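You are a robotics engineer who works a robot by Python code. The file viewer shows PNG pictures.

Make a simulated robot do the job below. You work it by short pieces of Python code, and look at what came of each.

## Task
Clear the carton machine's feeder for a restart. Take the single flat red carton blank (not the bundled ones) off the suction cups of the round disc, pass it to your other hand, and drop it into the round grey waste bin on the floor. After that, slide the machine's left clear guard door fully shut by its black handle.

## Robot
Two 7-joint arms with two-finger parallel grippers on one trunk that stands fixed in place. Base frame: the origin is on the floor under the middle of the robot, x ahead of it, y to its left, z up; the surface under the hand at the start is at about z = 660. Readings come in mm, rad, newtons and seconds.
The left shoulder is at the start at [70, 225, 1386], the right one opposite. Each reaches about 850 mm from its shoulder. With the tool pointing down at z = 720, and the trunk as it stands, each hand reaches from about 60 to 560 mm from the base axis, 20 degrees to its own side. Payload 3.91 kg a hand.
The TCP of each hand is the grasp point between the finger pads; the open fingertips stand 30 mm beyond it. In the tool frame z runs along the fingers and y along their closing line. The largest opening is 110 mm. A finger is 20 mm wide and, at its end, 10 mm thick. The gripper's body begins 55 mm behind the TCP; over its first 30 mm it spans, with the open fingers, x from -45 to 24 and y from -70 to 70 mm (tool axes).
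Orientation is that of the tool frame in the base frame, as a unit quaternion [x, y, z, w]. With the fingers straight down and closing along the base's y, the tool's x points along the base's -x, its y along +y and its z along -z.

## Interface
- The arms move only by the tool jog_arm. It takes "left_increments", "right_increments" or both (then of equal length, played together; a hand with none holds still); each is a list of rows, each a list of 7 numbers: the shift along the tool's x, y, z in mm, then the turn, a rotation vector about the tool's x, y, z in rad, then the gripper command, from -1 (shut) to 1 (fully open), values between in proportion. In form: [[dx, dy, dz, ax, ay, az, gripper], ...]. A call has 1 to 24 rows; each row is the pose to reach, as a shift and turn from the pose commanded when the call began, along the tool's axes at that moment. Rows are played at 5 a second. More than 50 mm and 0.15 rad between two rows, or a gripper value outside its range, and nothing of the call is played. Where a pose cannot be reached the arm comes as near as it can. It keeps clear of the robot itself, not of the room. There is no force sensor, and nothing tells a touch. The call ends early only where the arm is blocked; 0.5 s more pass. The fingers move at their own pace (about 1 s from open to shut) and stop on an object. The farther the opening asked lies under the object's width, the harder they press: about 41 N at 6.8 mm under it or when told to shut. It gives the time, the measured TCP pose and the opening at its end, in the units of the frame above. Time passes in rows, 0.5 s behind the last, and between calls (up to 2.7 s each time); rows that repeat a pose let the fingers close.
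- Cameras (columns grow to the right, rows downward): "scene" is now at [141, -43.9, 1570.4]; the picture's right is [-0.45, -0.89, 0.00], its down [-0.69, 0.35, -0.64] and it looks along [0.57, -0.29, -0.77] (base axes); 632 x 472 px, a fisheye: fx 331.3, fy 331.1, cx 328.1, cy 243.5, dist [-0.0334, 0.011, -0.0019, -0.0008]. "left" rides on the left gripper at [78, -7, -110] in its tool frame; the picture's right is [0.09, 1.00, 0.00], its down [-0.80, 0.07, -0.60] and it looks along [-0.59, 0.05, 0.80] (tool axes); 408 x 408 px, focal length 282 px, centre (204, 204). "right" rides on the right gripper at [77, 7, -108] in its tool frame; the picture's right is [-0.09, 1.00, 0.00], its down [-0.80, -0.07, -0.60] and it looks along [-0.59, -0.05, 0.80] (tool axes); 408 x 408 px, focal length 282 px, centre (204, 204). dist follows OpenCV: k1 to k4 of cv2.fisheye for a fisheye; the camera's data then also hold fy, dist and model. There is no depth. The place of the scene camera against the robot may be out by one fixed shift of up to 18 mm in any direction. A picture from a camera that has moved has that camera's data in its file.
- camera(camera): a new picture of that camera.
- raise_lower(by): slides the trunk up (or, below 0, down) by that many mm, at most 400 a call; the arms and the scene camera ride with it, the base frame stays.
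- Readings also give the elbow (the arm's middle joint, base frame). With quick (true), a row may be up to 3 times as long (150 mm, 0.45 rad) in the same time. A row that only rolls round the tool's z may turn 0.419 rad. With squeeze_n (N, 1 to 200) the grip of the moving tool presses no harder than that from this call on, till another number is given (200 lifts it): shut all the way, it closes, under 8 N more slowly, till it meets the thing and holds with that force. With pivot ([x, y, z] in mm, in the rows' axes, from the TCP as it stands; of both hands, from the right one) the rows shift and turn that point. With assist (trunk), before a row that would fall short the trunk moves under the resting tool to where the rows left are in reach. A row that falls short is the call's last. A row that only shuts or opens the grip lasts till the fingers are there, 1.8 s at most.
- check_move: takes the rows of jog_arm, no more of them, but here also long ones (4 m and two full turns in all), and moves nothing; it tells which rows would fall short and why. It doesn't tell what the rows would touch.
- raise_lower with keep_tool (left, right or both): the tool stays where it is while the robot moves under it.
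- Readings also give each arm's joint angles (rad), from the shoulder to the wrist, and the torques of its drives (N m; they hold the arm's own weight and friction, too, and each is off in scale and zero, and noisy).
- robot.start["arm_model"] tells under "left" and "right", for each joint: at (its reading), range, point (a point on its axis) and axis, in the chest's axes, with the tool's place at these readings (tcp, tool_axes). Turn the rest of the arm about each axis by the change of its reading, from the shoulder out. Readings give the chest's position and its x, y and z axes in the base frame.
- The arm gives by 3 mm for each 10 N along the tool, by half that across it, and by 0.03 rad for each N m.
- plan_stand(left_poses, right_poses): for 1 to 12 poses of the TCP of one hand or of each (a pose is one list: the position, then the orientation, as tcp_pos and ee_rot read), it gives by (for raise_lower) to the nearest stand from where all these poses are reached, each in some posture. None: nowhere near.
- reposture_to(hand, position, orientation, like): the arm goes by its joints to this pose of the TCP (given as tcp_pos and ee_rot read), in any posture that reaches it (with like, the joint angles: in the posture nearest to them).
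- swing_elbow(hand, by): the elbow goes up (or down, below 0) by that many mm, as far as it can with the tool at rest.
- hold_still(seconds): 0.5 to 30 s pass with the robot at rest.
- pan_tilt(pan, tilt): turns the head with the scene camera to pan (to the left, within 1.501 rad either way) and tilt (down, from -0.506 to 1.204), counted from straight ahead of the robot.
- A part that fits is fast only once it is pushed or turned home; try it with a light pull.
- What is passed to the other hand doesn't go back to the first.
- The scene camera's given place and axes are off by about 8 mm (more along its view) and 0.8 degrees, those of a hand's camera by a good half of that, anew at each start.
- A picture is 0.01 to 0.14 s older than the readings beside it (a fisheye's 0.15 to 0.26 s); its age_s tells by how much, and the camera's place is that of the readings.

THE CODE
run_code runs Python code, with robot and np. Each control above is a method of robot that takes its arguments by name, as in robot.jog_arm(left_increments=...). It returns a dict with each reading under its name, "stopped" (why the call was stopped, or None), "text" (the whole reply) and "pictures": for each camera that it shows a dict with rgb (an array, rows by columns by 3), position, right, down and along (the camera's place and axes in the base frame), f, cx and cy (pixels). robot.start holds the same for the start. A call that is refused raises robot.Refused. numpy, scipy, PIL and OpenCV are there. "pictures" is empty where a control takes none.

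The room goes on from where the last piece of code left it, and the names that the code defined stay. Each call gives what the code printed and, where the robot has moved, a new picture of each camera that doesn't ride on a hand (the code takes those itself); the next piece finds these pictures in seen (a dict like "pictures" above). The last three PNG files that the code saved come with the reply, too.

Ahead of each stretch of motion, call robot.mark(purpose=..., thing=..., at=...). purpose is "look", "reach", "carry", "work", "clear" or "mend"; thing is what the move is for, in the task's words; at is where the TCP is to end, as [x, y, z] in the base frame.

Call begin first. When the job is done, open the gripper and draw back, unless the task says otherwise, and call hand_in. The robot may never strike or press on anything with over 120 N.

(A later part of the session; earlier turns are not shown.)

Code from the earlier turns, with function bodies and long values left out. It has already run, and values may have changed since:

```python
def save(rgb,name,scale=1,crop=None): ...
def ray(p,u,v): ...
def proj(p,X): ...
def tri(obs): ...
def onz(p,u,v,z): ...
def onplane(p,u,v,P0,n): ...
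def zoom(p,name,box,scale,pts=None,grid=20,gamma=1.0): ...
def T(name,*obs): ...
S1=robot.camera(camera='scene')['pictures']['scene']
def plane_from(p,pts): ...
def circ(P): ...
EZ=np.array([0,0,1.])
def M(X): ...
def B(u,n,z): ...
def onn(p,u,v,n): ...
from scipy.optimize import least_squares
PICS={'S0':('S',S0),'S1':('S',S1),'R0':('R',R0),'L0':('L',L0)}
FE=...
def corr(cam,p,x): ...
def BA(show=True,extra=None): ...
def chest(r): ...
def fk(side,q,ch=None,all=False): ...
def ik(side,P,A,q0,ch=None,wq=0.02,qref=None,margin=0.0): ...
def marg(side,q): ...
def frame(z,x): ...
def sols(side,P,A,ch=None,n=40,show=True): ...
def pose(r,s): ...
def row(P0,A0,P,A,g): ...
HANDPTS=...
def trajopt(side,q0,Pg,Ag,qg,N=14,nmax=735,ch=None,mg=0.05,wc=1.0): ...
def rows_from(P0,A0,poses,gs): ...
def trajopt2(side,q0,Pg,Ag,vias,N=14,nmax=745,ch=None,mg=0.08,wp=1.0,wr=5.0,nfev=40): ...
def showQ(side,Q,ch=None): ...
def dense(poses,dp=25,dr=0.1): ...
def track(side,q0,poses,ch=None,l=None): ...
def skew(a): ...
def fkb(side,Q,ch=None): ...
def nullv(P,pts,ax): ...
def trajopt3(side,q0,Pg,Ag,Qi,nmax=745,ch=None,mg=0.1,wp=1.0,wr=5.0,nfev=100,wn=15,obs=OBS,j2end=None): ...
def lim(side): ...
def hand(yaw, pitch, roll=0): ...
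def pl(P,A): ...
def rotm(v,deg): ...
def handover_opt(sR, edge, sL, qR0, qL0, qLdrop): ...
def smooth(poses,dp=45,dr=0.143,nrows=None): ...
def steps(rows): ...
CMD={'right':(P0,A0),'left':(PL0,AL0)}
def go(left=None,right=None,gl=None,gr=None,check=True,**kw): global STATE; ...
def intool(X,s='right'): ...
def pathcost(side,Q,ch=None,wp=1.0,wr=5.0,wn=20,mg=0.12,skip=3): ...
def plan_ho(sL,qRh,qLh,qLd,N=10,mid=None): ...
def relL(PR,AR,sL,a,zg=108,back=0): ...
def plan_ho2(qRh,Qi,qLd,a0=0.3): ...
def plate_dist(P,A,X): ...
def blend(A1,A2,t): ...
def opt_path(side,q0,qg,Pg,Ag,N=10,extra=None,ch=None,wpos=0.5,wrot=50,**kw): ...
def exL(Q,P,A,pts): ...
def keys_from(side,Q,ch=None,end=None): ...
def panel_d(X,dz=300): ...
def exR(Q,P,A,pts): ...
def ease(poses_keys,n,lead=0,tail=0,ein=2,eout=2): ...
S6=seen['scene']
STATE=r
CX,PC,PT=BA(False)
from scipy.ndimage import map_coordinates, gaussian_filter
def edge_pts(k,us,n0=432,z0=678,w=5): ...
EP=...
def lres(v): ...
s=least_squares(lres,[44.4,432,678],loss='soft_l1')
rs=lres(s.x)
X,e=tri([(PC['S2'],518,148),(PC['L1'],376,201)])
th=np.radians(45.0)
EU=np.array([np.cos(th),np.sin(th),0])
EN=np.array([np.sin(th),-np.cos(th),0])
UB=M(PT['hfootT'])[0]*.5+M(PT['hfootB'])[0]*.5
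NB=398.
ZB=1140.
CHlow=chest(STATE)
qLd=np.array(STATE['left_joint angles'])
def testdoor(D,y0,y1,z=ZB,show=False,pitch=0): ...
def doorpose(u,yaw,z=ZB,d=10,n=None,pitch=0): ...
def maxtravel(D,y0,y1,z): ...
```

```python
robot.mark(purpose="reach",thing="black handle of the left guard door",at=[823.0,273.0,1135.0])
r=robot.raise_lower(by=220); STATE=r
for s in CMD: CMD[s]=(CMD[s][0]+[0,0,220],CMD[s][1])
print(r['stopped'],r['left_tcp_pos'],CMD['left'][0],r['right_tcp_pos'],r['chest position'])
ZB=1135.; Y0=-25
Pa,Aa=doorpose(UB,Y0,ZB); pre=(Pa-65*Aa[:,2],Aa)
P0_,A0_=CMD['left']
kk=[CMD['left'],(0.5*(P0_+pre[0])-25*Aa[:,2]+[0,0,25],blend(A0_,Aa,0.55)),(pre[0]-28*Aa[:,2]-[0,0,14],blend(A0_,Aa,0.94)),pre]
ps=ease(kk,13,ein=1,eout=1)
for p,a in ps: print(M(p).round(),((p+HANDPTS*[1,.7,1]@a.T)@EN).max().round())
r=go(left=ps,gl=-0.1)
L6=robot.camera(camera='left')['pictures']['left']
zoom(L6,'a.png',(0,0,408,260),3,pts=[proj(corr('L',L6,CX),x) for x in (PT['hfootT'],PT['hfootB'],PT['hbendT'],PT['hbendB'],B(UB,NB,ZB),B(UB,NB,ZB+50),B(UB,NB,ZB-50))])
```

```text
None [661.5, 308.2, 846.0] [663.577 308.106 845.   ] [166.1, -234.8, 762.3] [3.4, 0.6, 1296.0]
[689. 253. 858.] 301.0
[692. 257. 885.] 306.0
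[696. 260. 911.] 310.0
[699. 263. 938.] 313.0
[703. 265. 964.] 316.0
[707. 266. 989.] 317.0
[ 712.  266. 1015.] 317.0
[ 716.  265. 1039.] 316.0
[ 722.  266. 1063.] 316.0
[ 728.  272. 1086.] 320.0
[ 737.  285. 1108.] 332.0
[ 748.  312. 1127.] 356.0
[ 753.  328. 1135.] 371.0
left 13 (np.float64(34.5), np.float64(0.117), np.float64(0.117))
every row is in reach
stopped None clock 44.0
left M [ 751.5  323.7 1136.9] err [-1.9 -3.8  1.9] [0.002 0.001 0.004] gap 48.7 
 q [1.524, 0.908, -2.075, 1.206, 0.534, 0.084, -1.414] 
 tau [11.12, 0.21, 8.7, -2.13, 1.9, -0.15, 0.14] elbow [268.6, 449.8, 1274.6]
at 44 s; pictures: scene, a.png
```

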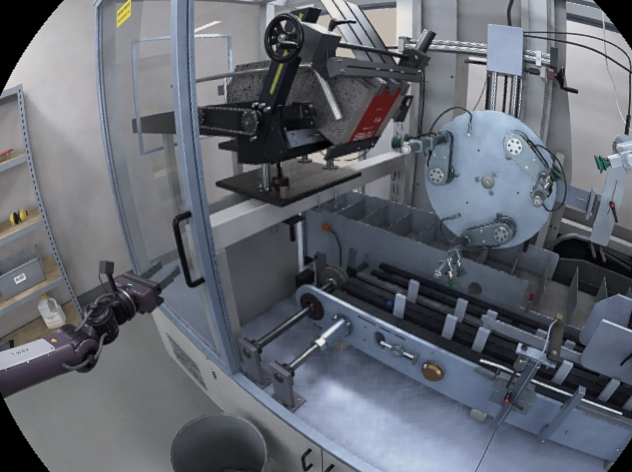

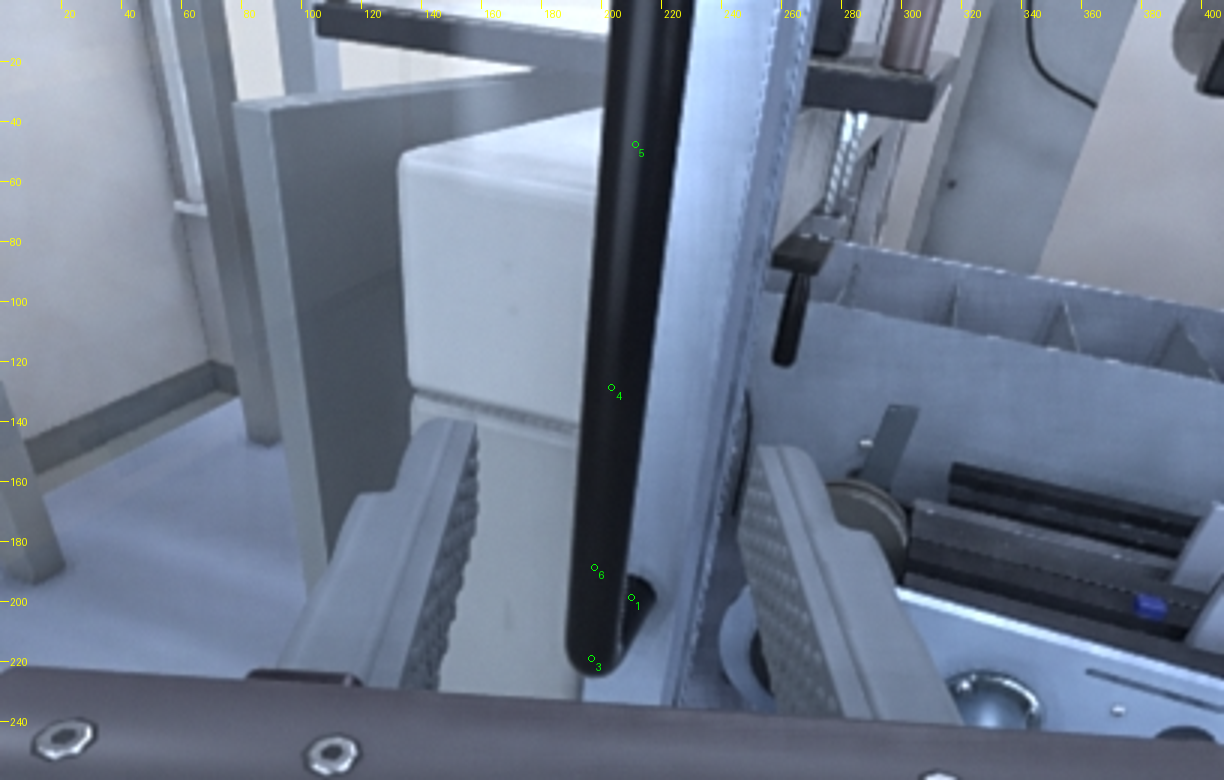

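```python
S8=seen['scene']; PICS['S8']=('S',S8); PICS['L6']=('L',L6)
FE['hfootB']['L6']=(211,198.5)
CX,PC,PT=BA(False)
def barcenter(p,v,u0,w):
    g=p['rgb'][v-1:v+2,u0-w:u0+w+1].astype(float).mean((0,2)); gr=np.gradient(g); x=np.arange(u0-w,u0+w+1)
    def c(i): j=slice(max(i-1,0),i+2); ww=abs(gr[j]); return (x[j]@ww)/ww.sum()
    return c(gr[:w].argmin()),c(w+gr[w:].argmax())
obs=[]
for v in (20,60,100,128,160,185):
    a,b=barcenter(L6,v,int(217-v*0.095),20); print(v,a,b); obs.append(('L6',(a+b)/2,v,(b-a)))
for k in ('S7','S8','S6'):
    for z in (1090,1135,1180):
        uv=proj(PC[k],B(UB,NB,z)); v=int(round(uv[1])); a,b=barcenter(PICS[k][1],v,int(round(uv[0])),6); obs.append((k,(a+b)/2,v,b-a))
def bres(x):
    out=[]
    for k,u,v,w in obs:
        o,d=ray(PC[k],u,v); c=np.cross(d,EZ); c/=np.linalg.norm(c); out.append((B(x[0],x[1],0)-o)@c)
    return out
s=least_squares(bres,[UB,NB]); print(s.x,np.round(s.fun,1))
PLm,ALm=pose(STATE,'left'); print('bar in tool',ALm.T@(B(*s.x,PLm[2])-PLm))
print('tips',[proj(PC['L6'],PLm+ALm@np.array([x,y,30])).round(1) for x in (10,-10) for y in (-24.4,24.4)])
print('dia',obs[3][3]*((B(*s.x,1135)-L6['position'])@L6['along'])/282.4, M(PT['hfootB']))
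BARX=s.x
```

```text
20 202.0255770430443 229.01295709761013
60 198.94089456869008 224.04649172846553
100 195.97587454764778 219.09999999999997
128 193.9766860949209 215.8889361702128
160 191.87143625605165 211.94034378159756
185 189.96642182581323 208.83931947069948
[778.218 398.445] [ 0.1  0.1  0.1 -0.  -0.1 -0.1  0.2 -0.   0.  -0.1  0.1  0.2 -0.2  0.2 -0.4]
bar in tool [ 0.135  0.812 79.356]
tips [array([159.6, 138.9]), array([251.1, 146.9]), array([159.5, 171.8]), array([244.4, 178.7])]
dia 15.451144242670265 [ 778.211  440.374 1047.907]
at 44 s; pictures: none, as the robot has not moved
```

```python
Pc,Ac=CMD['left']
ps=[(Pc+Ac@np.array([0,1.2,z]),Ac) for z in (18,42,61,69,69)]
robot.mark(purpose="reach",thing="black handle of the left guard door",at=[float(x) for x in ps[-1][0]])
r=go(left=ps,gl=[-0.1,-0.1,-0.1,-0.1,-1])
PLm,ALm=pose(STATE,'left'); print('bar in tool',ALm.T@(B(*BARX,PLm[2])-PLm))
L7=robot.camera(camera='left')['pictures']['left']
zoom(L7,'a.png',(0,0,408,260),3)
S9=robot.camera(camera='scene')['pictures']['scene']
zoom(S9,'b.png',(100,180,260,330),6)
```

```text
left 5 (np.float64(24.0), np.float64(0.0), np.float64(0.0))
every row is in reach
stopped None clock 46.6
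left M [ 775.1  391.5 1135.5] err [-0.8 -1.2  0.5] [-0.001  0.003  0.005] gap 15.6 
 q [1.435, 0.649, -1.984, 0.838, 0.492, 0.161, -1.328] 
 tau [11.95, 2.12, 6.58, -4.42, 1.77, -0.36, 0.18] elbow [317.7, 391.0, 1252.1]
bar in tool [ 0.02  -0.566  7.586]
at 47 s; pictures: scene, a.png, b.png
```

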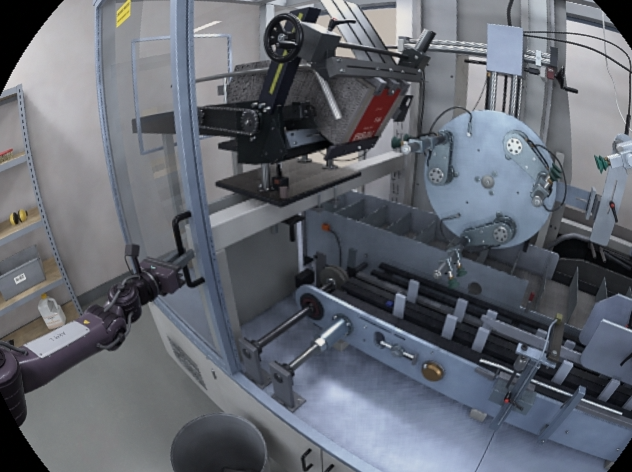

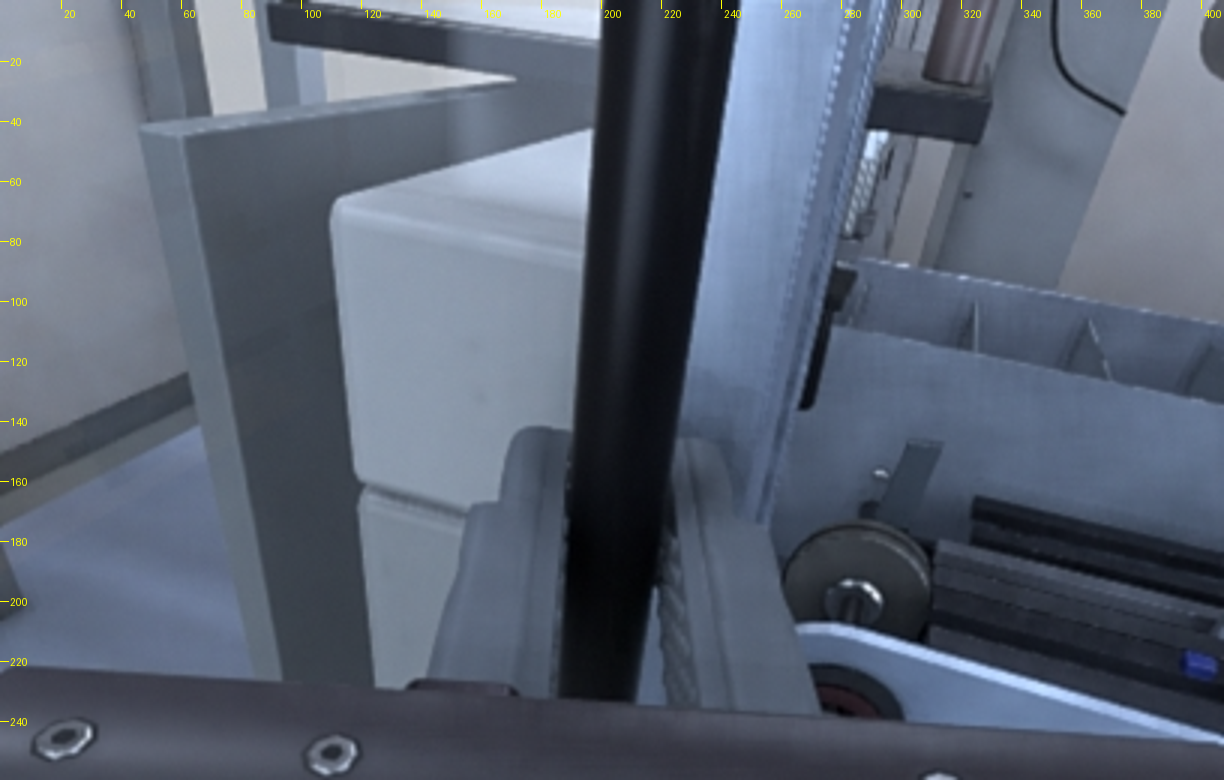

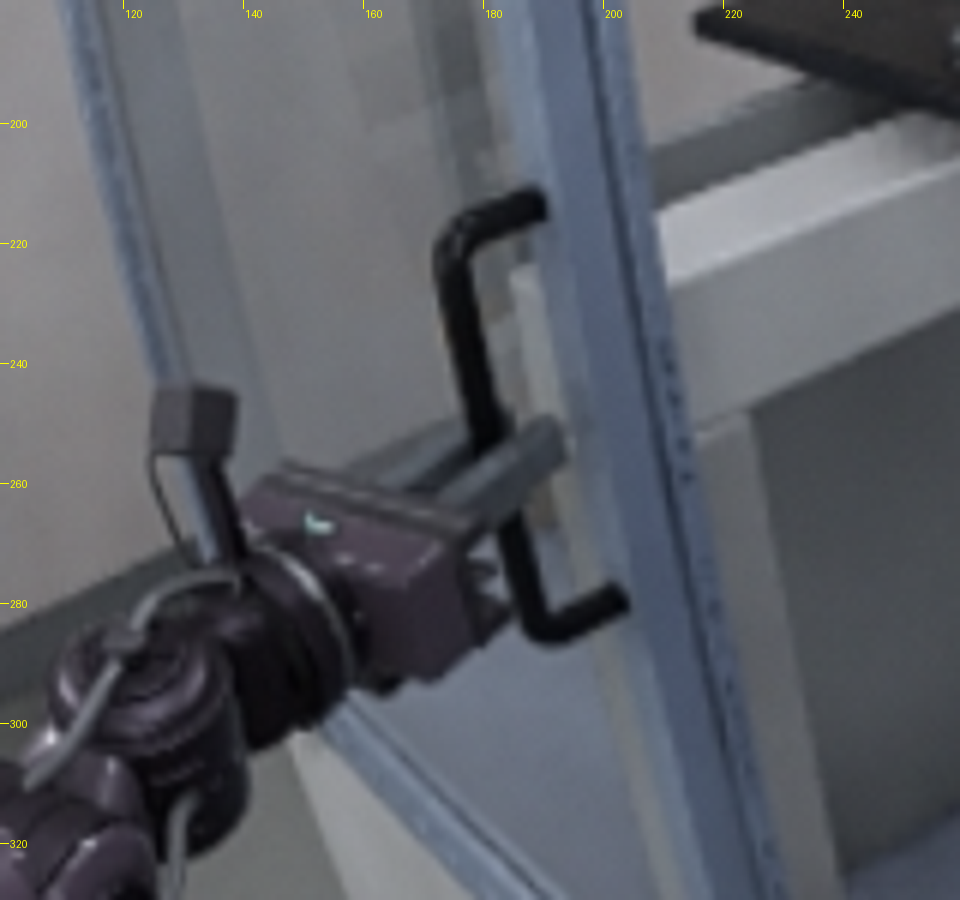

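```python
Pc,Ac=CMD['left']; DD=8.0
piv0=Pc+DD*Ac[:,2]; U0,N0,Z0=M(piv0); print(M(piv0))
TAU0=np.array(STATE['left_joint torques'])
def yaw_at(u): return np.interp(u,[-30,U0],[-79,-25])
def slide(u,dn=0,dz=0):
    A=hand(yaw_at(u),0,180); return B(u,N0+dn,Z0+dz)-DD*A[:,2],A
v=np.r_[0.2,0.45,0.75,np.ones(18),0.8,0.55,0.3]; us=U0+(65-U0)*np.cumsum(v)/v.sum()
ps=[slide(u) for u in us]
print(robot.check_move(left_increments=rows_from(*CMD['left'],ps[::2]+[slide(u) for u in (0,-30,-50,-70,-85)],[-1]*30))['text'])
robot.mark(purpose="work",thing="left clear guard door, slid shut by its black handle",at=[float(x) for x in slide(-42)[0]])
r=go(left=ps,gl=-1)
L8=robot.camera(camera='left')['pictures']['left']
zoom(L8,'a.png',(0,0,408,260),3)
```

```text
[ 778.6   400.29 1135.  ]
every row is in reach
left 24 (np.float64(33.6), np.float64(0.04), np.float64(0.04))
every row is in reach
stopped None clock 51.8
left M [  70.3  389.3 1136. ] err [ 1.6 -3.9  1. ] [-0.002  0.002  0.017] gap 15.6 
 q [1.374, 0.232, -2.066, 2.065, 0.644, -0.492, -2.053] 
 tau [7.62, -1.86, 9.33, 3.37, 1.1, 1.39, 0.21] elbow [357.0, 276.2, 1228.1]
at 52 s; pictures: scene, a.png
```

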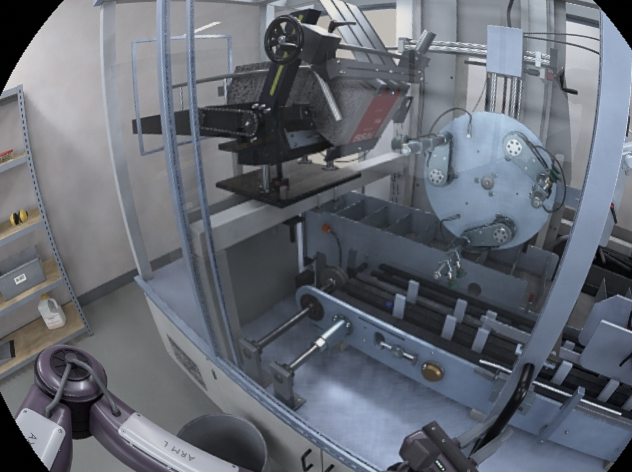

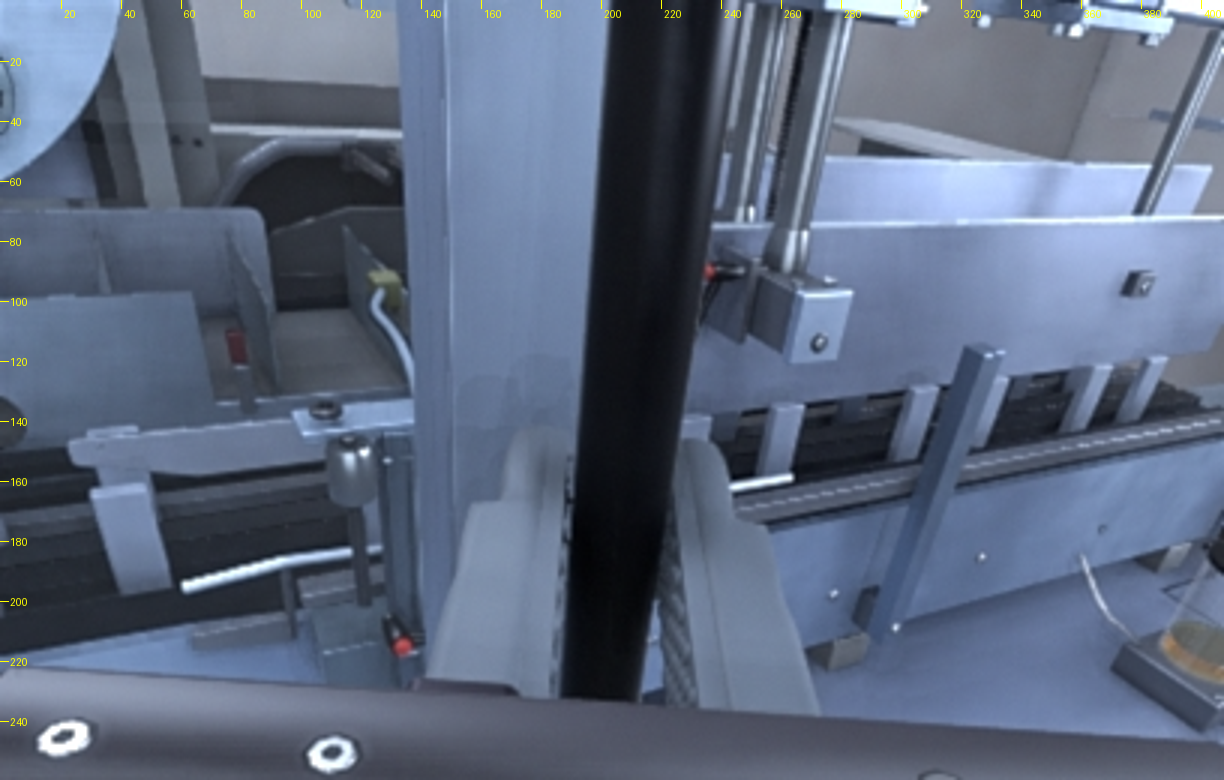

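```python
S10=seen['scene']; S10c=corr('S',S10,CX)
zoom(S10,'a.png',(130,0,270,400),3)
robot.mark(purpose="look",thing="shut position of the left clear guard door",at=[float(x) for x in CMD['left'][0]])
r=robot.pan_tilt(pan=-0.85,tilt=-0.45); print(r['stopped'],r['left_tcp_pos'],r['head pan, tilt'])
S11=robot.camera(camera='scene')['pictures']['scene']; S11c=corr('S',S11,CX)
zoom(S11,'b.png',(0,0,632,472),2,grid=50,pts=[proj(S11c,B(u,441,1900)) for u in (-100,-55,0,55)])
```

```text
None [324.9, -225.7, 1136.0] [-0.852, -0.452]
at 53 s; pictures: scene, a.png, b.png
```

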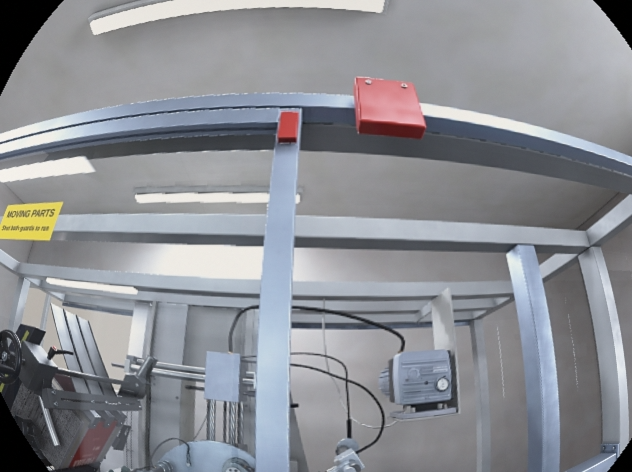

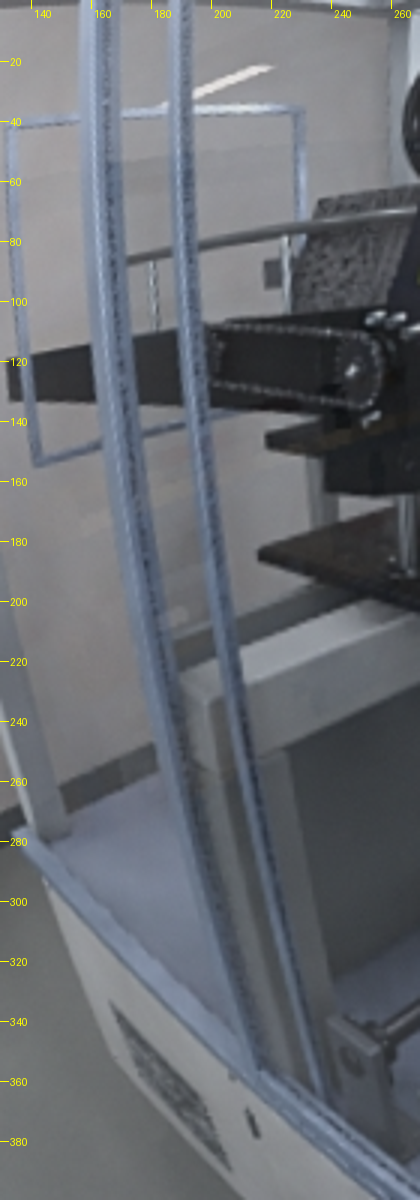

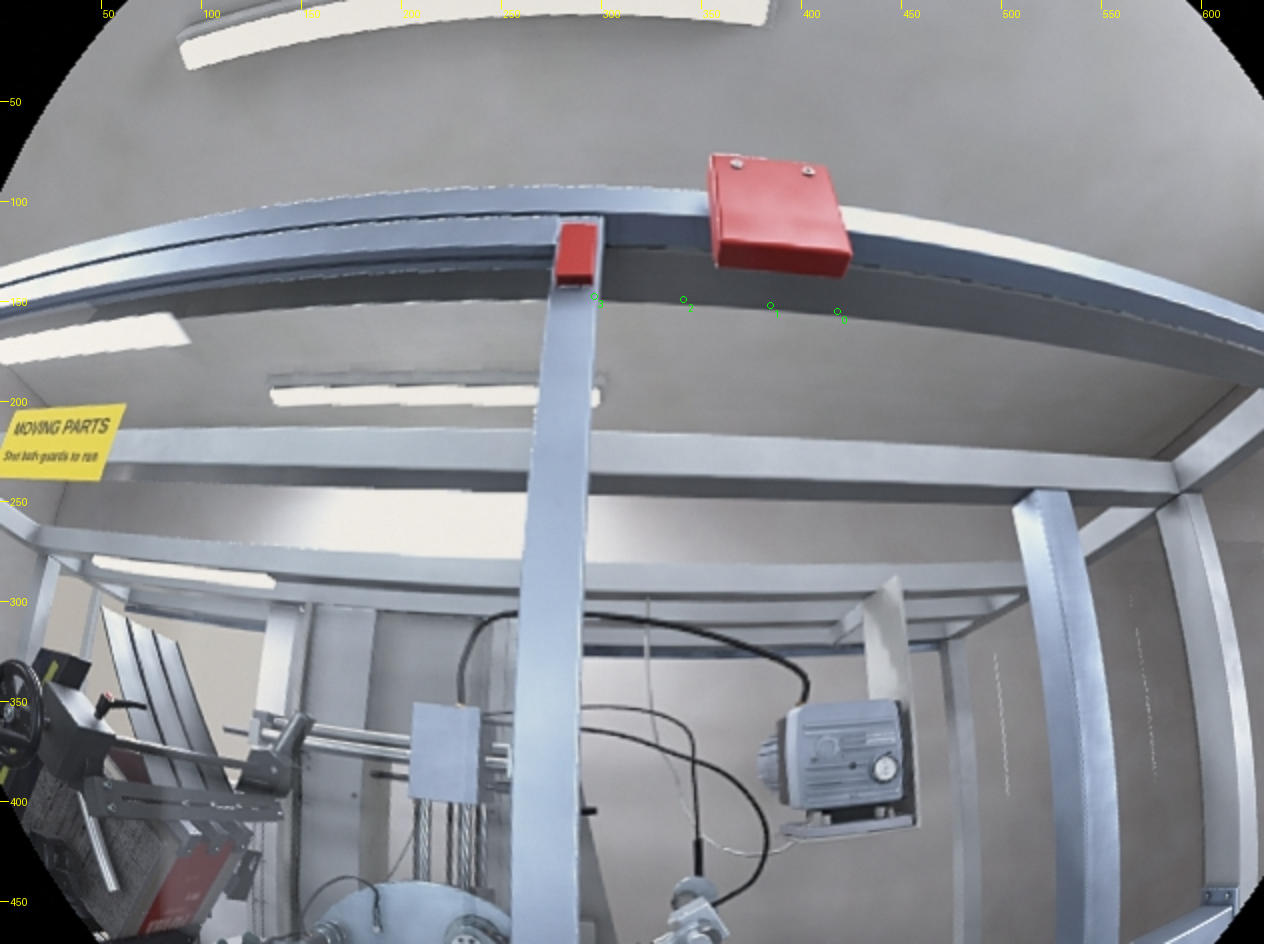

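```python
zoom(S11,'a.png',(260,60,440,170),6)
print('door lead edge',[onn(S11c,u,v,441).round(1) for u,v in ((301,110),(296,180),(291.5,300),(290,450))])
print('stile other edge',[onn(S11c,u,v,441).round(1) for u,v in ((270,180),(260,300),(255.5,450))])
for n in (405,415,425,437): print(n,'box front corners',[onn(S11c,u,v,n).round(1) for u,v in ((355,76.5),(412,82),(359,120.5),(425.5,125))],'back',[onn(S11c,u,v,n).round(1) for u,v in ((356,132),(422,138))])
print('trailing',[onn(S10c,u,v,441).round(1) for u,v in ((157,20),(160.5,130),(210,350))])
```

```text
door lead edge [array([  53.3,  441. , 1972.6]), array([  53.2,  441. , 1849.5]), array([  51.9,  441. , 1709.2]), array([  51.2,  441. , 1566.8])]
stile other edge [array([  83.1,  441. , 1848.7]), array([  82.1,  441. , 1708. ]), array([  81.9,  441. , 1564.9])]
405 box front corners [array([ -18.9,  405. , 2011.7]), array([-102.2,  405. , 2014.2]), array([ -18. ,  405. , 1916.7]), array([-103.1,  405. , 1920.9])] back [array([ -13.2,  405. , 1896. ]), array([ -93.5,  405. , 1896.2])]
415 box front corners [array([ -21.1,  415. , 2026.3]), array([-107.5,  415. , 2028.9]), array([ -20.2,  415. , 1927.7]), array([-108.4,  415. , 1932.1])] back [array([ -15.2,  415. , 1906.3]), array([ -98.5,  415. , 1906.5])]
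425 box front corners [array([ -23.3,  425. , 2041. ]), array([-112.8,  425. , 2043.6]), array([ -22.3,  425. , 1938.8]), array([-113.7,  425. , 1943.3])] back [array([ -17.1,  425. , 1916.6]), array([-103.4,  425. , 1916.8])]
437 box front corners [array([ -25.9,  437. , 2058.5]), array([-119.1,  437. , 2061.3]), array([ -24.9,  437. , 1952.1]), array([-120.1,  437. , 1956.8])] back [array([ -19.5,  437. , 1929. ]), array([-109.4,  437. , 1929.1])]
trailing [array([ 866.,  441., 1690.]), array([ 880.6,  441. , 1420.6]), array([872.1, 441. , 720.6])]
at 53 s; pictures: a.png
```

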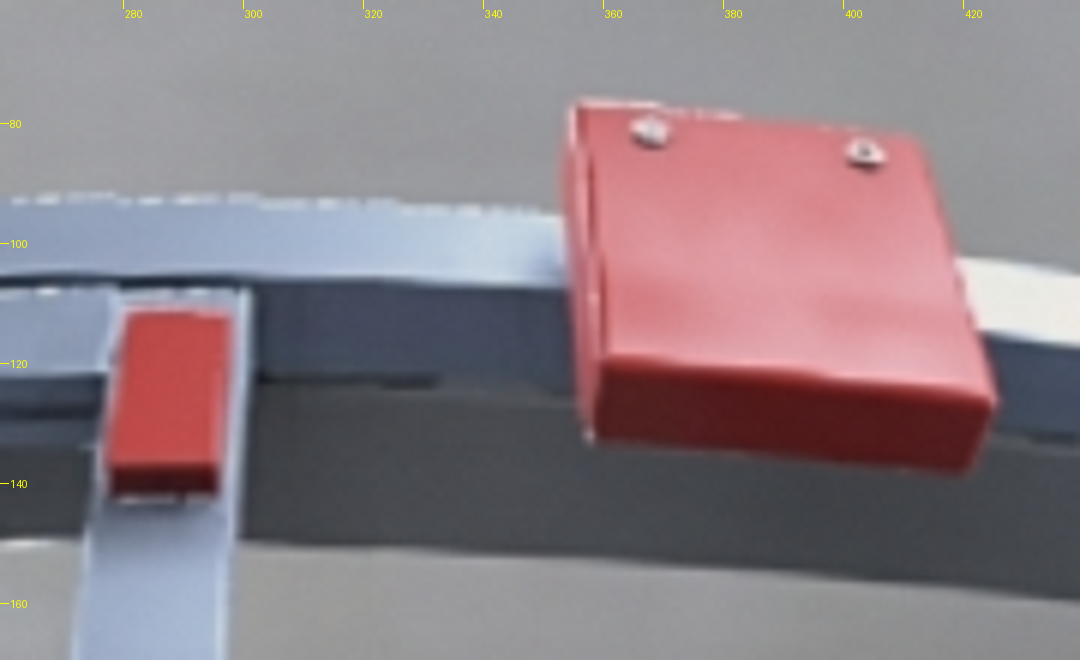

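```python
robot.mark(purpose="work",thing="left clear guard door, slid shut by its black handle",at=[float(x) for x in slide(-45)[0]])
r=go(left=[slide(u) for u in (55,37,17,-2,-18,-30,-38,-43,-46)],gl=-1)
def barnow():
    P,A=pose(STATE,'left'); return M(P+DD*A[:,2]).round(1)
print('bar',barnow())
S12=robot.camera(camera='scene')['pictures']['scene']; S12c=corr('S',S12,CX)
zoom(S12,'a.png',(310,60,490,200),6)
def lead_edge(p,pc):
    out=[]
    for z in (1850,1780,1700,1620):
        uv=proj(pc,B(barnow()[0]-15,441,z)); v=int(round(uv[1])); u0=int(round(uv[0])); g=p['rgb'][v-2:v+3,u0-7:u0+8].astype(float); g=(g[...,2]-g[...,0]).mean(0); gr=-np.gradient(g); i=gr.argmax(); j=slice(max(i-1,0),i+2)
        u=np.arange(u0-7,u0+8)[j]@gr[j]/gr[j].sum(); out.append(onn(pc,u,v,441)[0].round(1))
    return out
print(lead_edge(S12,S12c))
```

```text
left 9 (np.float64(19.8), np.float64(0.023), np.float64(0.023))
every row is in reach
stopped None clock 55.4
left M [ -37.9  390.9 1136.7] err [ 3.6 -2.8  1.7] [-0.002  0.002  0.01 ] gap 15.6 
 q [1.299, -0.052, -2.023, 1.936, 0.59, -0.559, -2.058] 
 tau [6.74, -2.79, 8.54, 2.65, 0.89, 1.14, 0.07] elbow [354.0, 193.3, 1209.1]
bar [ -42.3  397.6 1136.7]
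[np.float64(-56.9), np.float64(-54.9), np.float64(-55.3), np.float64(-55.8)]
at 55 s; pictures: scene, a.png
```

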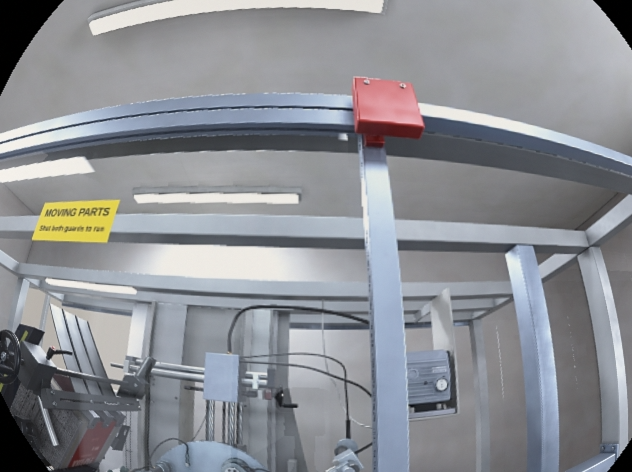

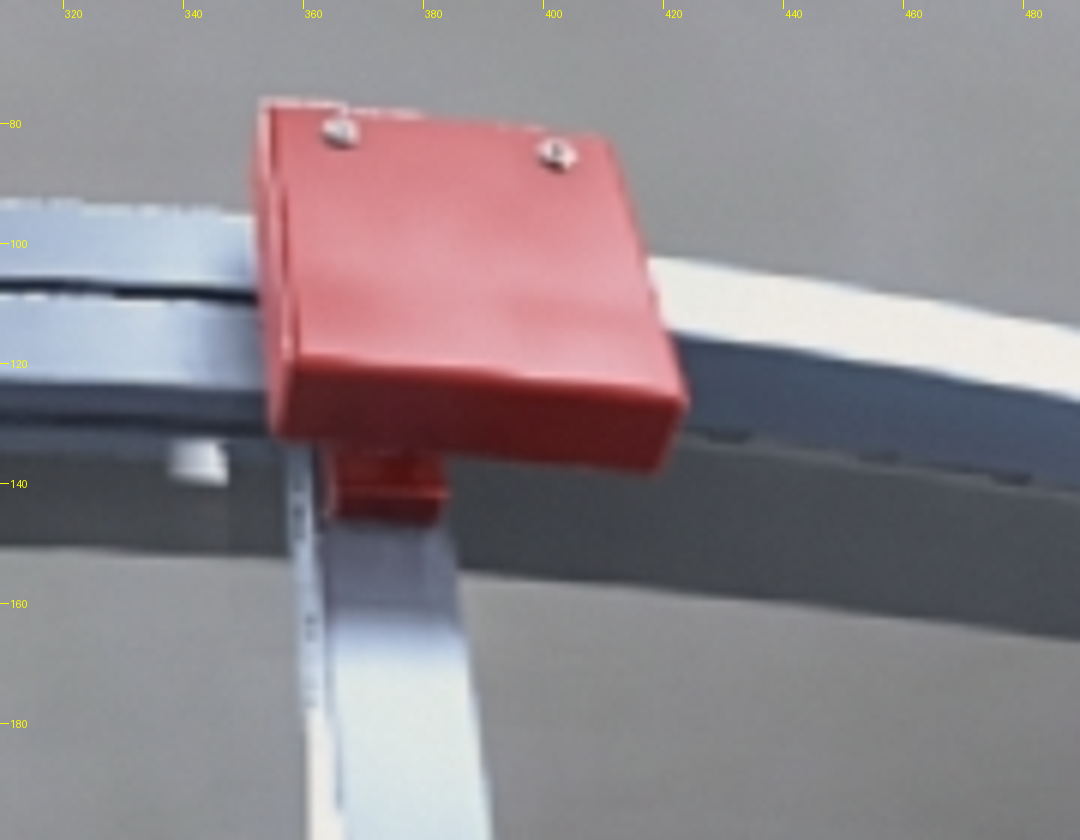

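```python
r=go(left=[slide(u) for u in (-49,-52,-54)],gl=-1)
print('bar',barnow())
S13=robot.camera(camera='scene')['pictures']['scene']; S13c=corr('S',S13,CX)
print(lead_edge(S13,S13c))
zoom(S13,'a.png',(310,60,490,200),6)
```

```text
left 3 (np.float64(3.0), np.float64(0.0), np.float64(0.0))
every row is in reach
stopped None clock 56.2
left M [ -38.   390.9 1136.7] err [11.5 -2.8  1.7] [-0.001  0.001  0.011] gap 15.6 
 q [1.297, -0.061, -2.023, 1.934, 0.59, -0.565, -2.061] 
 tau [5.58, -7.88, 9.43, 6.33, 0.12, 2.72, 0.04] elbow [356.8, 188.8, 1206.4]
bar [ -42.4  397.6 1136.7]
[np.float64(-58.3), np.float64(-56.4), np.float64(-56.5), np.float64(-55.1)]
at 56 s; pictures: scene, a.png
```

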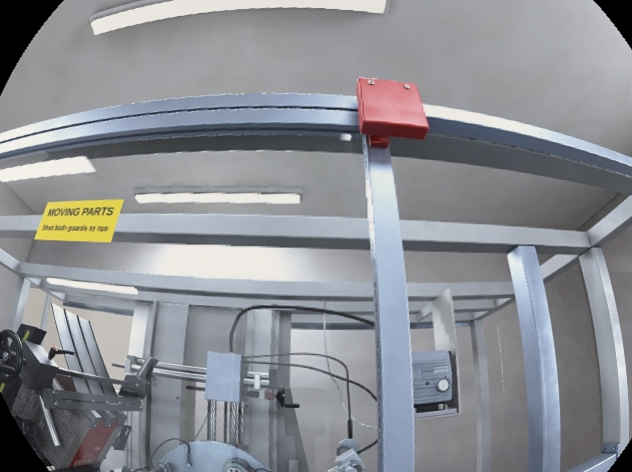

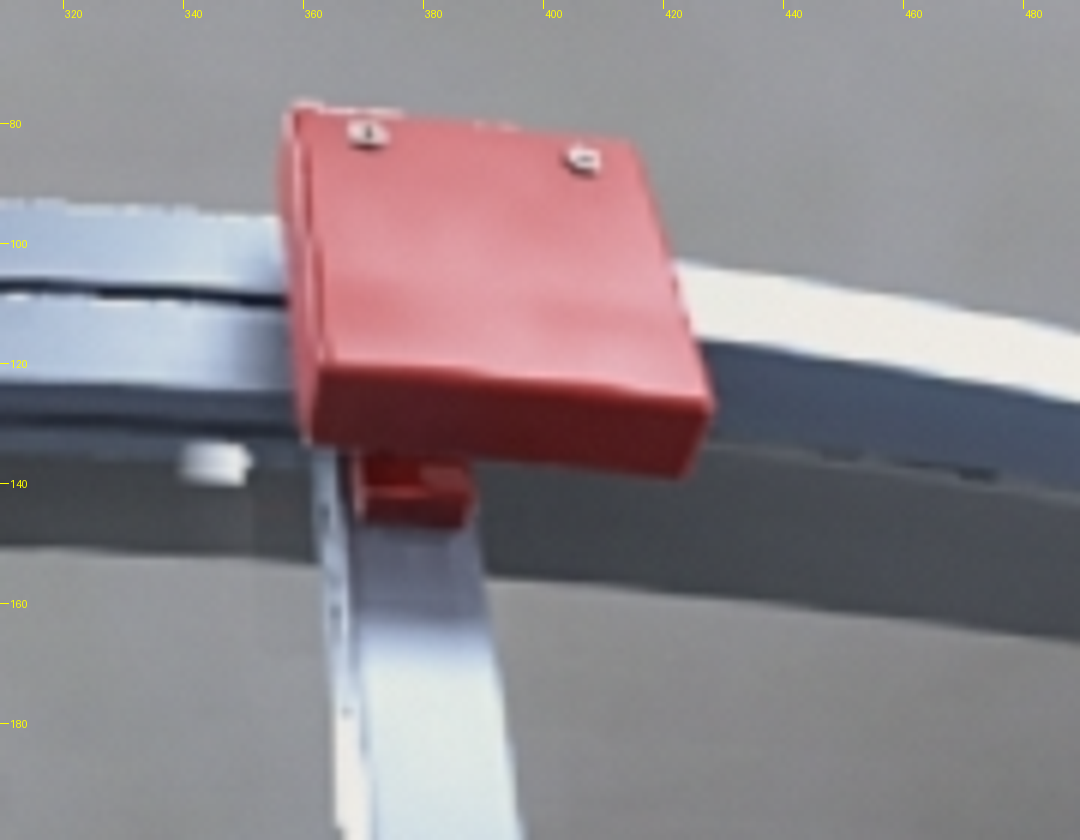

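```python
ch=chest(STATE); q=np.array(STATE['left_joint angles']); p,a,pts,ax=fk('left',q,ch,all=True)
Jv=np.cross(ax,p-pts)/1000
dt=np.array(STATE['left_joint torques'])-np.array([6.74,-2.79,8.54,2.65,0.89,1.14,0.07])
F=np.linalg.lstsq(Jv,dt,rcond=None)[0]; print('added force on door (u,n,z)',M(F),'res',Jv@F-dt)
print(STATE['chest position'],STATE['chest axes'])
print('travel',U0-barnow()[0])
zoom(S10,'a.png',(170,300,270,400),8)
```

```text
added force on door (u,n,z) [-8.556 -2.416  2.377] res [ 0.337 -0.143 -0.283 -0.066  0.328  0.052  0.03 ]
[3.8, 4.0, 1295.2] [[1.0, 0.0007, -0.0032], [-0.0007, 1.0, -0.0028], [0.0032, 0.0028, 1.0]]
travel 821.0002191698073
at 56 s; pictures: a.png
```

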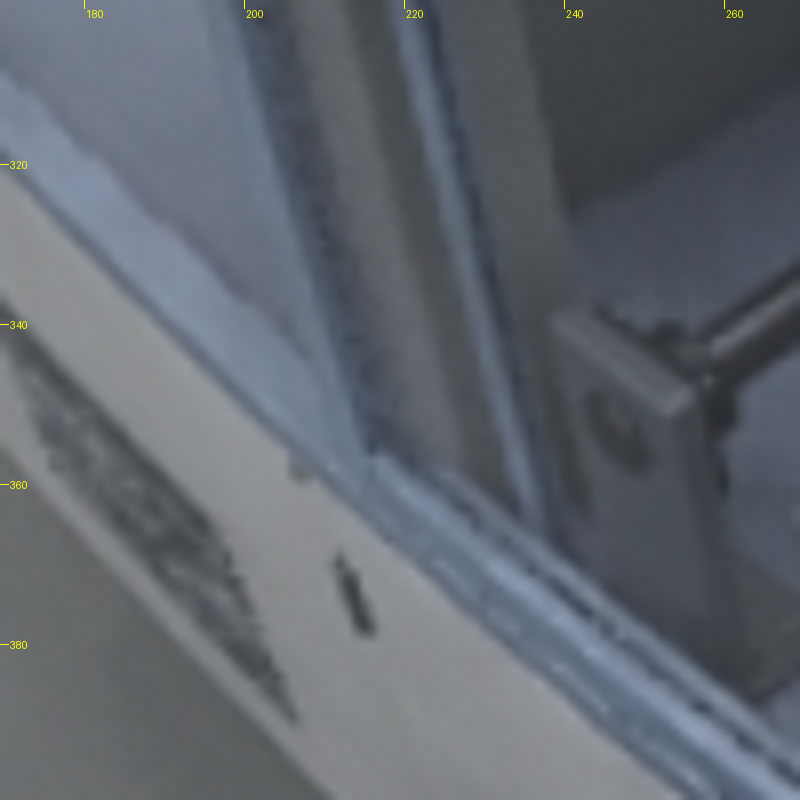

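```python
r=go(left=[slide(u) for u in (-58,-62,-65)],gl=-1)
print('bar',barnow(),r['chest position'])
ch=chest(STATE); q=np.array(STATE['left_joint angles']); p,a,pts,ax=fk('left',q,ch,all=True)
Jv=np.cross(ax,p-pts)/1000
dt=np.array(STATE['left_joint torques'])-np.array([6.74,-2.79,8.54,2.65,0.89,1.14,0.07])
print('added force',M(np.linalg.lstsq(Jv,dt,rcond=None)[0]))
S14=robot.camera(camera='scene')['pictures']['scene']; S14c=corr('S',S14,CX)
print(lead_edge(S14,S14c))
zoom(S14,'a.png',(310,60,490,200),6)
L9=robot.camera(camera='left')['pictures']['left']
zoom(L9,'b.png',(0,0,408,260),3)
```

```text
left 3 (np.float64(4.0), np.float64(0.0), np.float64(0.0))
every row is in reach
stopped None clock 57.1
left M [ -38.3  391.  1136.7] err [22.3 -2.7  1.7] [-0.     0.002  0.03 ] gap 15.6 
 q [1.283, -0.087, -2.021, 1.92, 0.599, -0.599, -2.079] 
 tau [3.65, -14.96, 8.61, 10.23, -1.96, 5.74, 0.03] elbow [351.5, 183.4, 1201.2]
bar [ -42.5  397.7 1136.7] [7.3, 10.1, 1295.1]
added force [-22.846  -3.187   1.605]
[np.float64(-58.2), np.float64(-56.7), np.float64(-55.7), np.float64(-55.3)]
at 57 s; pictures: scene, a.png, b.png
```

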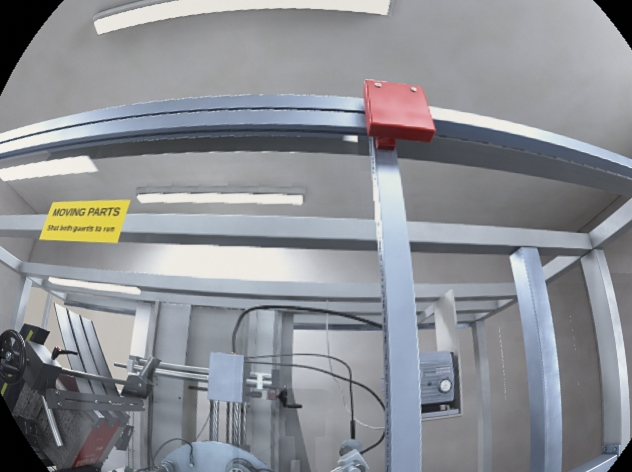

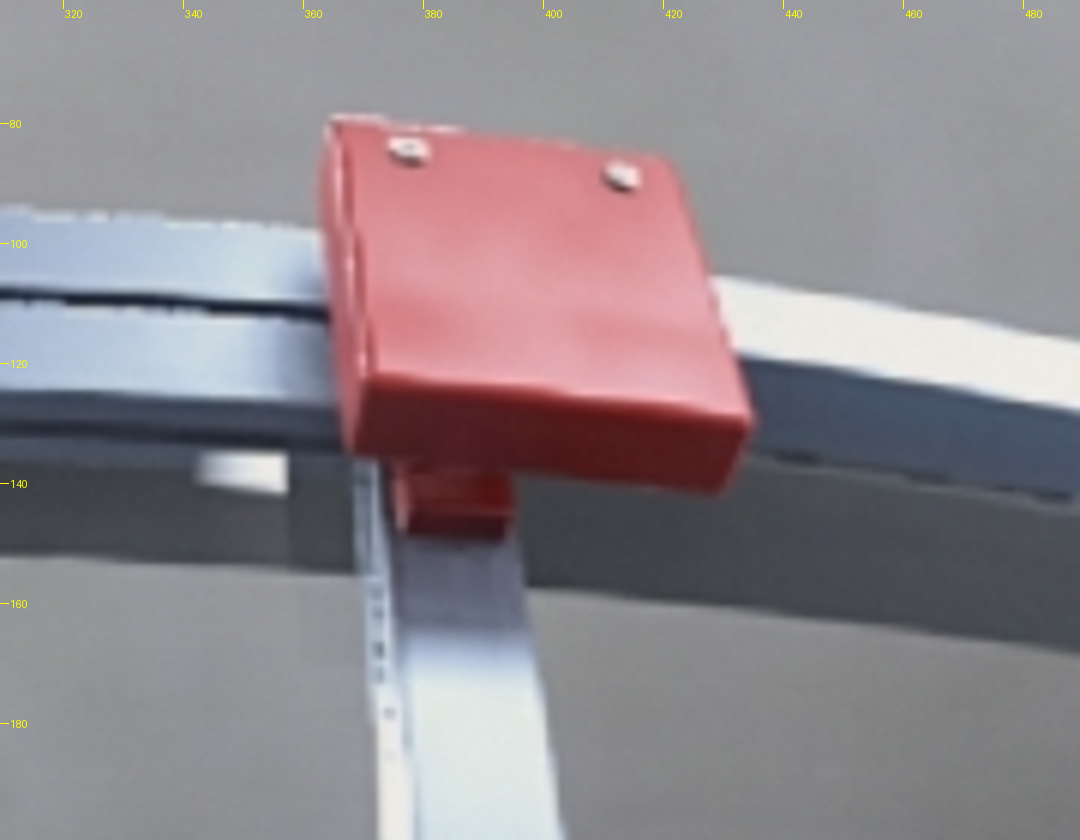

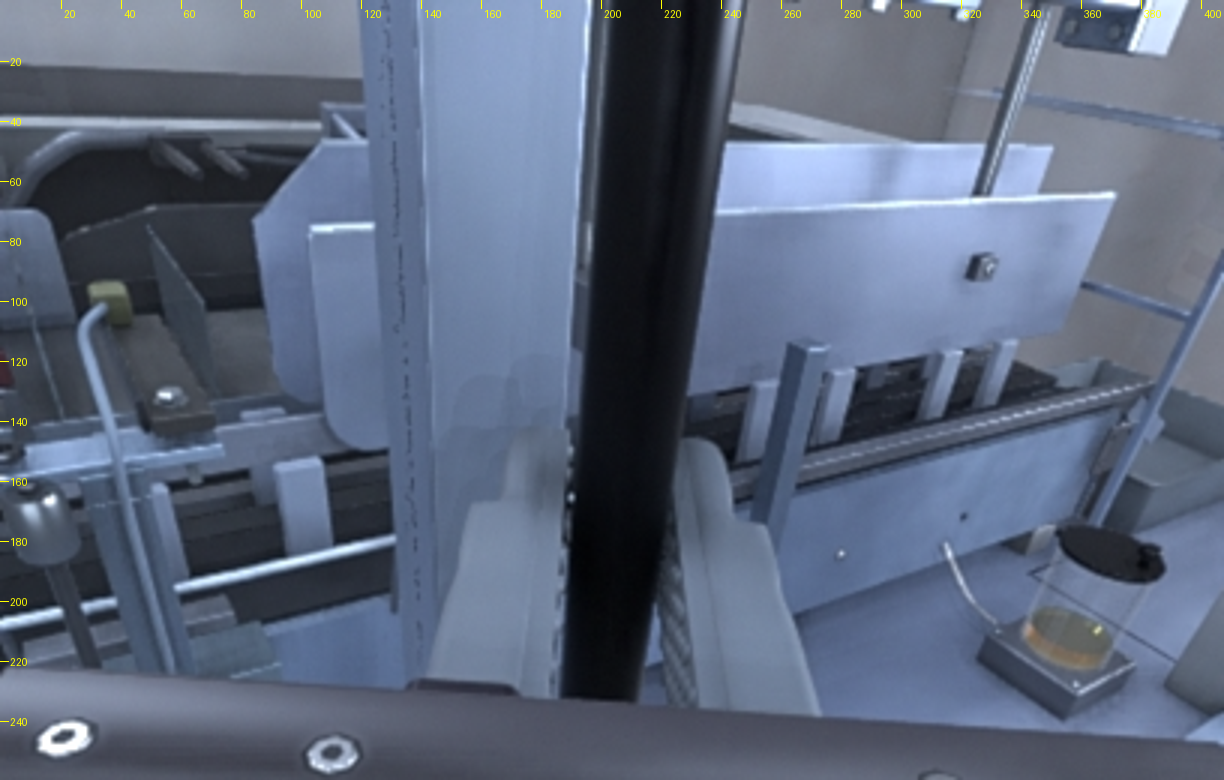

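```python
Pe,Ae=slide(-44.5,dn=-1.5)
zb=Ae[:,2]
ps=[slide(-56),slide(-48),(Pe,Ae),(Pe,Ae)]+[(Pe-d*zb+e*np.array([1,0,0]),Ae) for d,e in ((14,0),(40,0),(75,6),(110,15),(140,24),(158,30))]
gs=[-1,-1,-1,-0.33,-0.33,-0.33,0.0,0.5,1,1]
print([M(p).round() for p,a in ps[-3:]])
robot.mark(purpose="clear",thing="black handle of the left guard door",at=[float(x) for x in ps[-1][0]])
r=go(left=ps,gl=gs,right=[CMD['right']]*10,gr=[-0.3]*5+[0,0.4,0.8,1,1])
S15=robot.camera(camera='scene')['pictures']['scene']; S15c=corr('S',S15,CX)
barnow_=barnow; barnow=lambda: np.array([-42.4,398,1135])
print(lead_edge(S15,S15c))
zoom(S15,'a.png',(310,60,490,200),6)
L10=robot.camera(camera='left')['pictures']['left']
zoom(L10,'b.png',(0,0,408,260),3,pts=[proj(corr('L',L10,CX),B(-42.4,398.4,z)) for z in (1060,1135,1210)])
```

```text
[array([  32.,  312., 1135.]), array([  55.,  293., 1135.]), array([  70.,  282., 1135.])]
left 10 (np.float64(34.4), np.float64(0.0), np.float64(0.0))
right 10 (np.float64(0.0), np.float64(0.0), np.float64(0.0))
every row is in reach
stopped None clock 60.5
left M [  68.4  278.9 1133.6] err [-1.1 -3.5 -1.4] [-0.002  0.002  0.006] gap 109.8 
 q [1.375, 0.445, -2.26, 2.375, 0.759, -0.354, -2.288] 
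 tau [6.43, 0.22, 6.13, 5.04, 1.37, 0.91, 0.18] elbow [339.6, 341.3, 1228.0]
right M [-49.6 283.1 762. ] err [-0.8 -0.3  0.7] [ 0.001 -0.002  0.003] gap 109.9 
 q [-0.937, 0.195, -0.496, 1.555, 0.96, 0.492, 2.386] 
 tau [-8.53, 1.45, 0.88, 2.84, 0.9, 0.69, -0.36] elbow [-156.2, -273.8, 1104.7]
[np.float64(-59.8), np.float64(-57.1), np.float64(-56.4), np.float64(-55.9)]
at 61 s; pictures: scene, a.png, b.png
```

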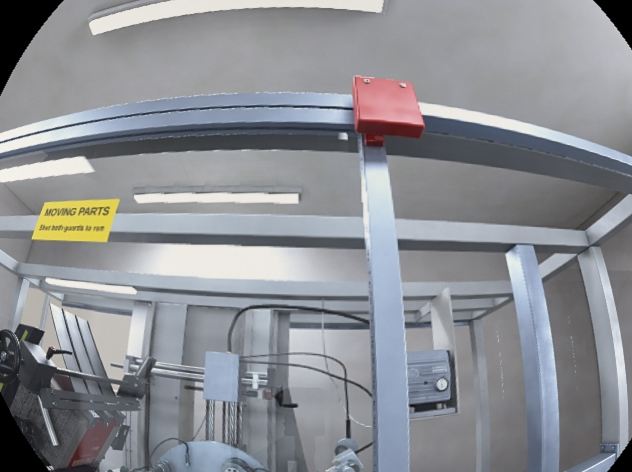

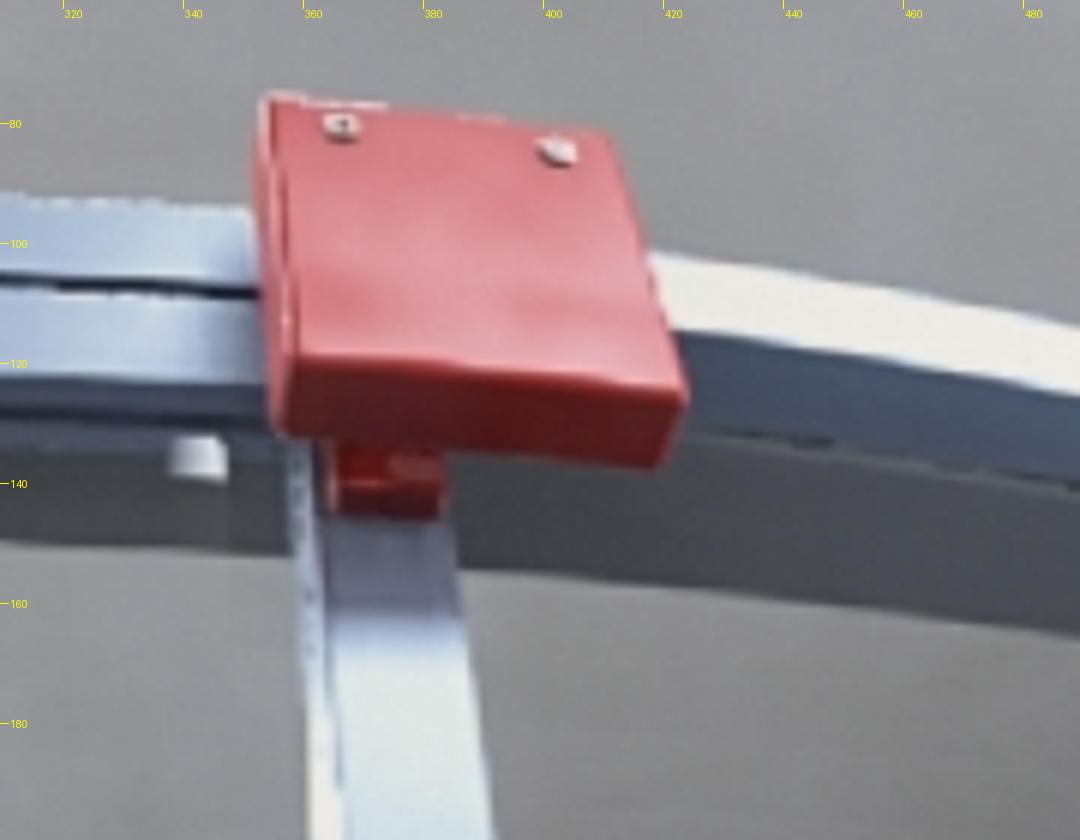

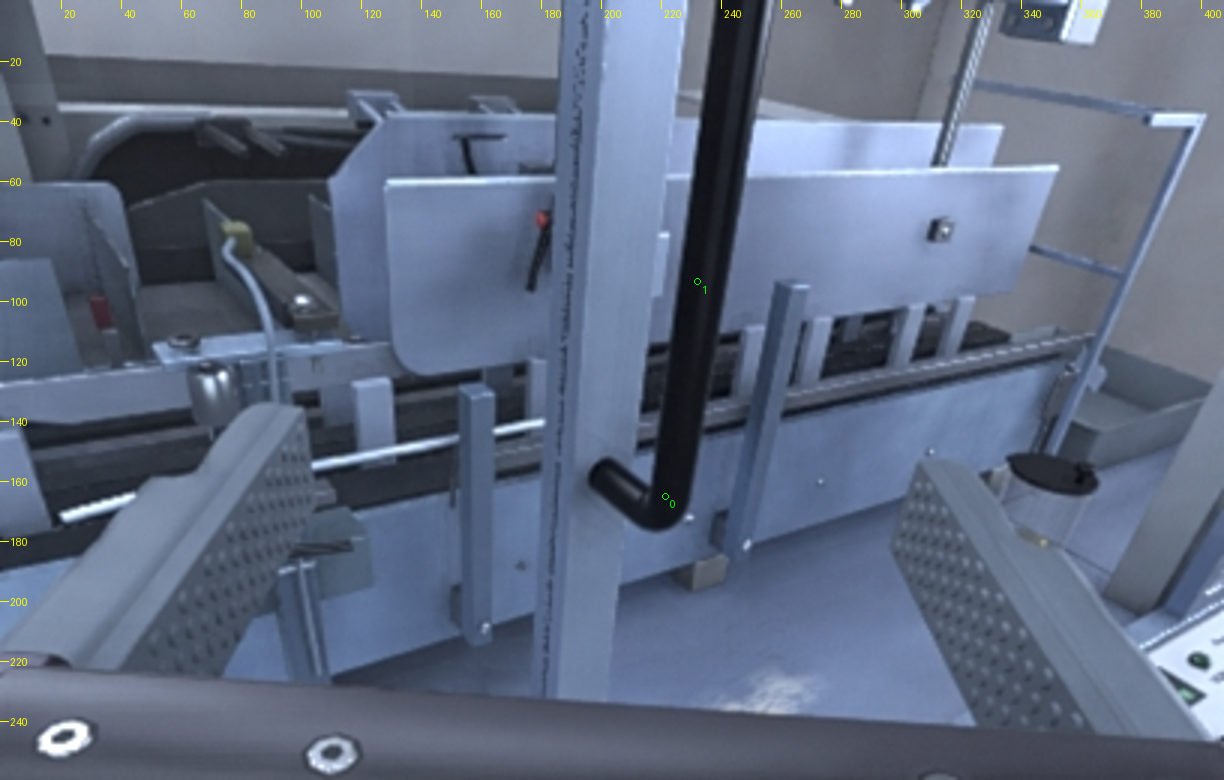

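Request:
hand_in()

```text
Handed in.
```

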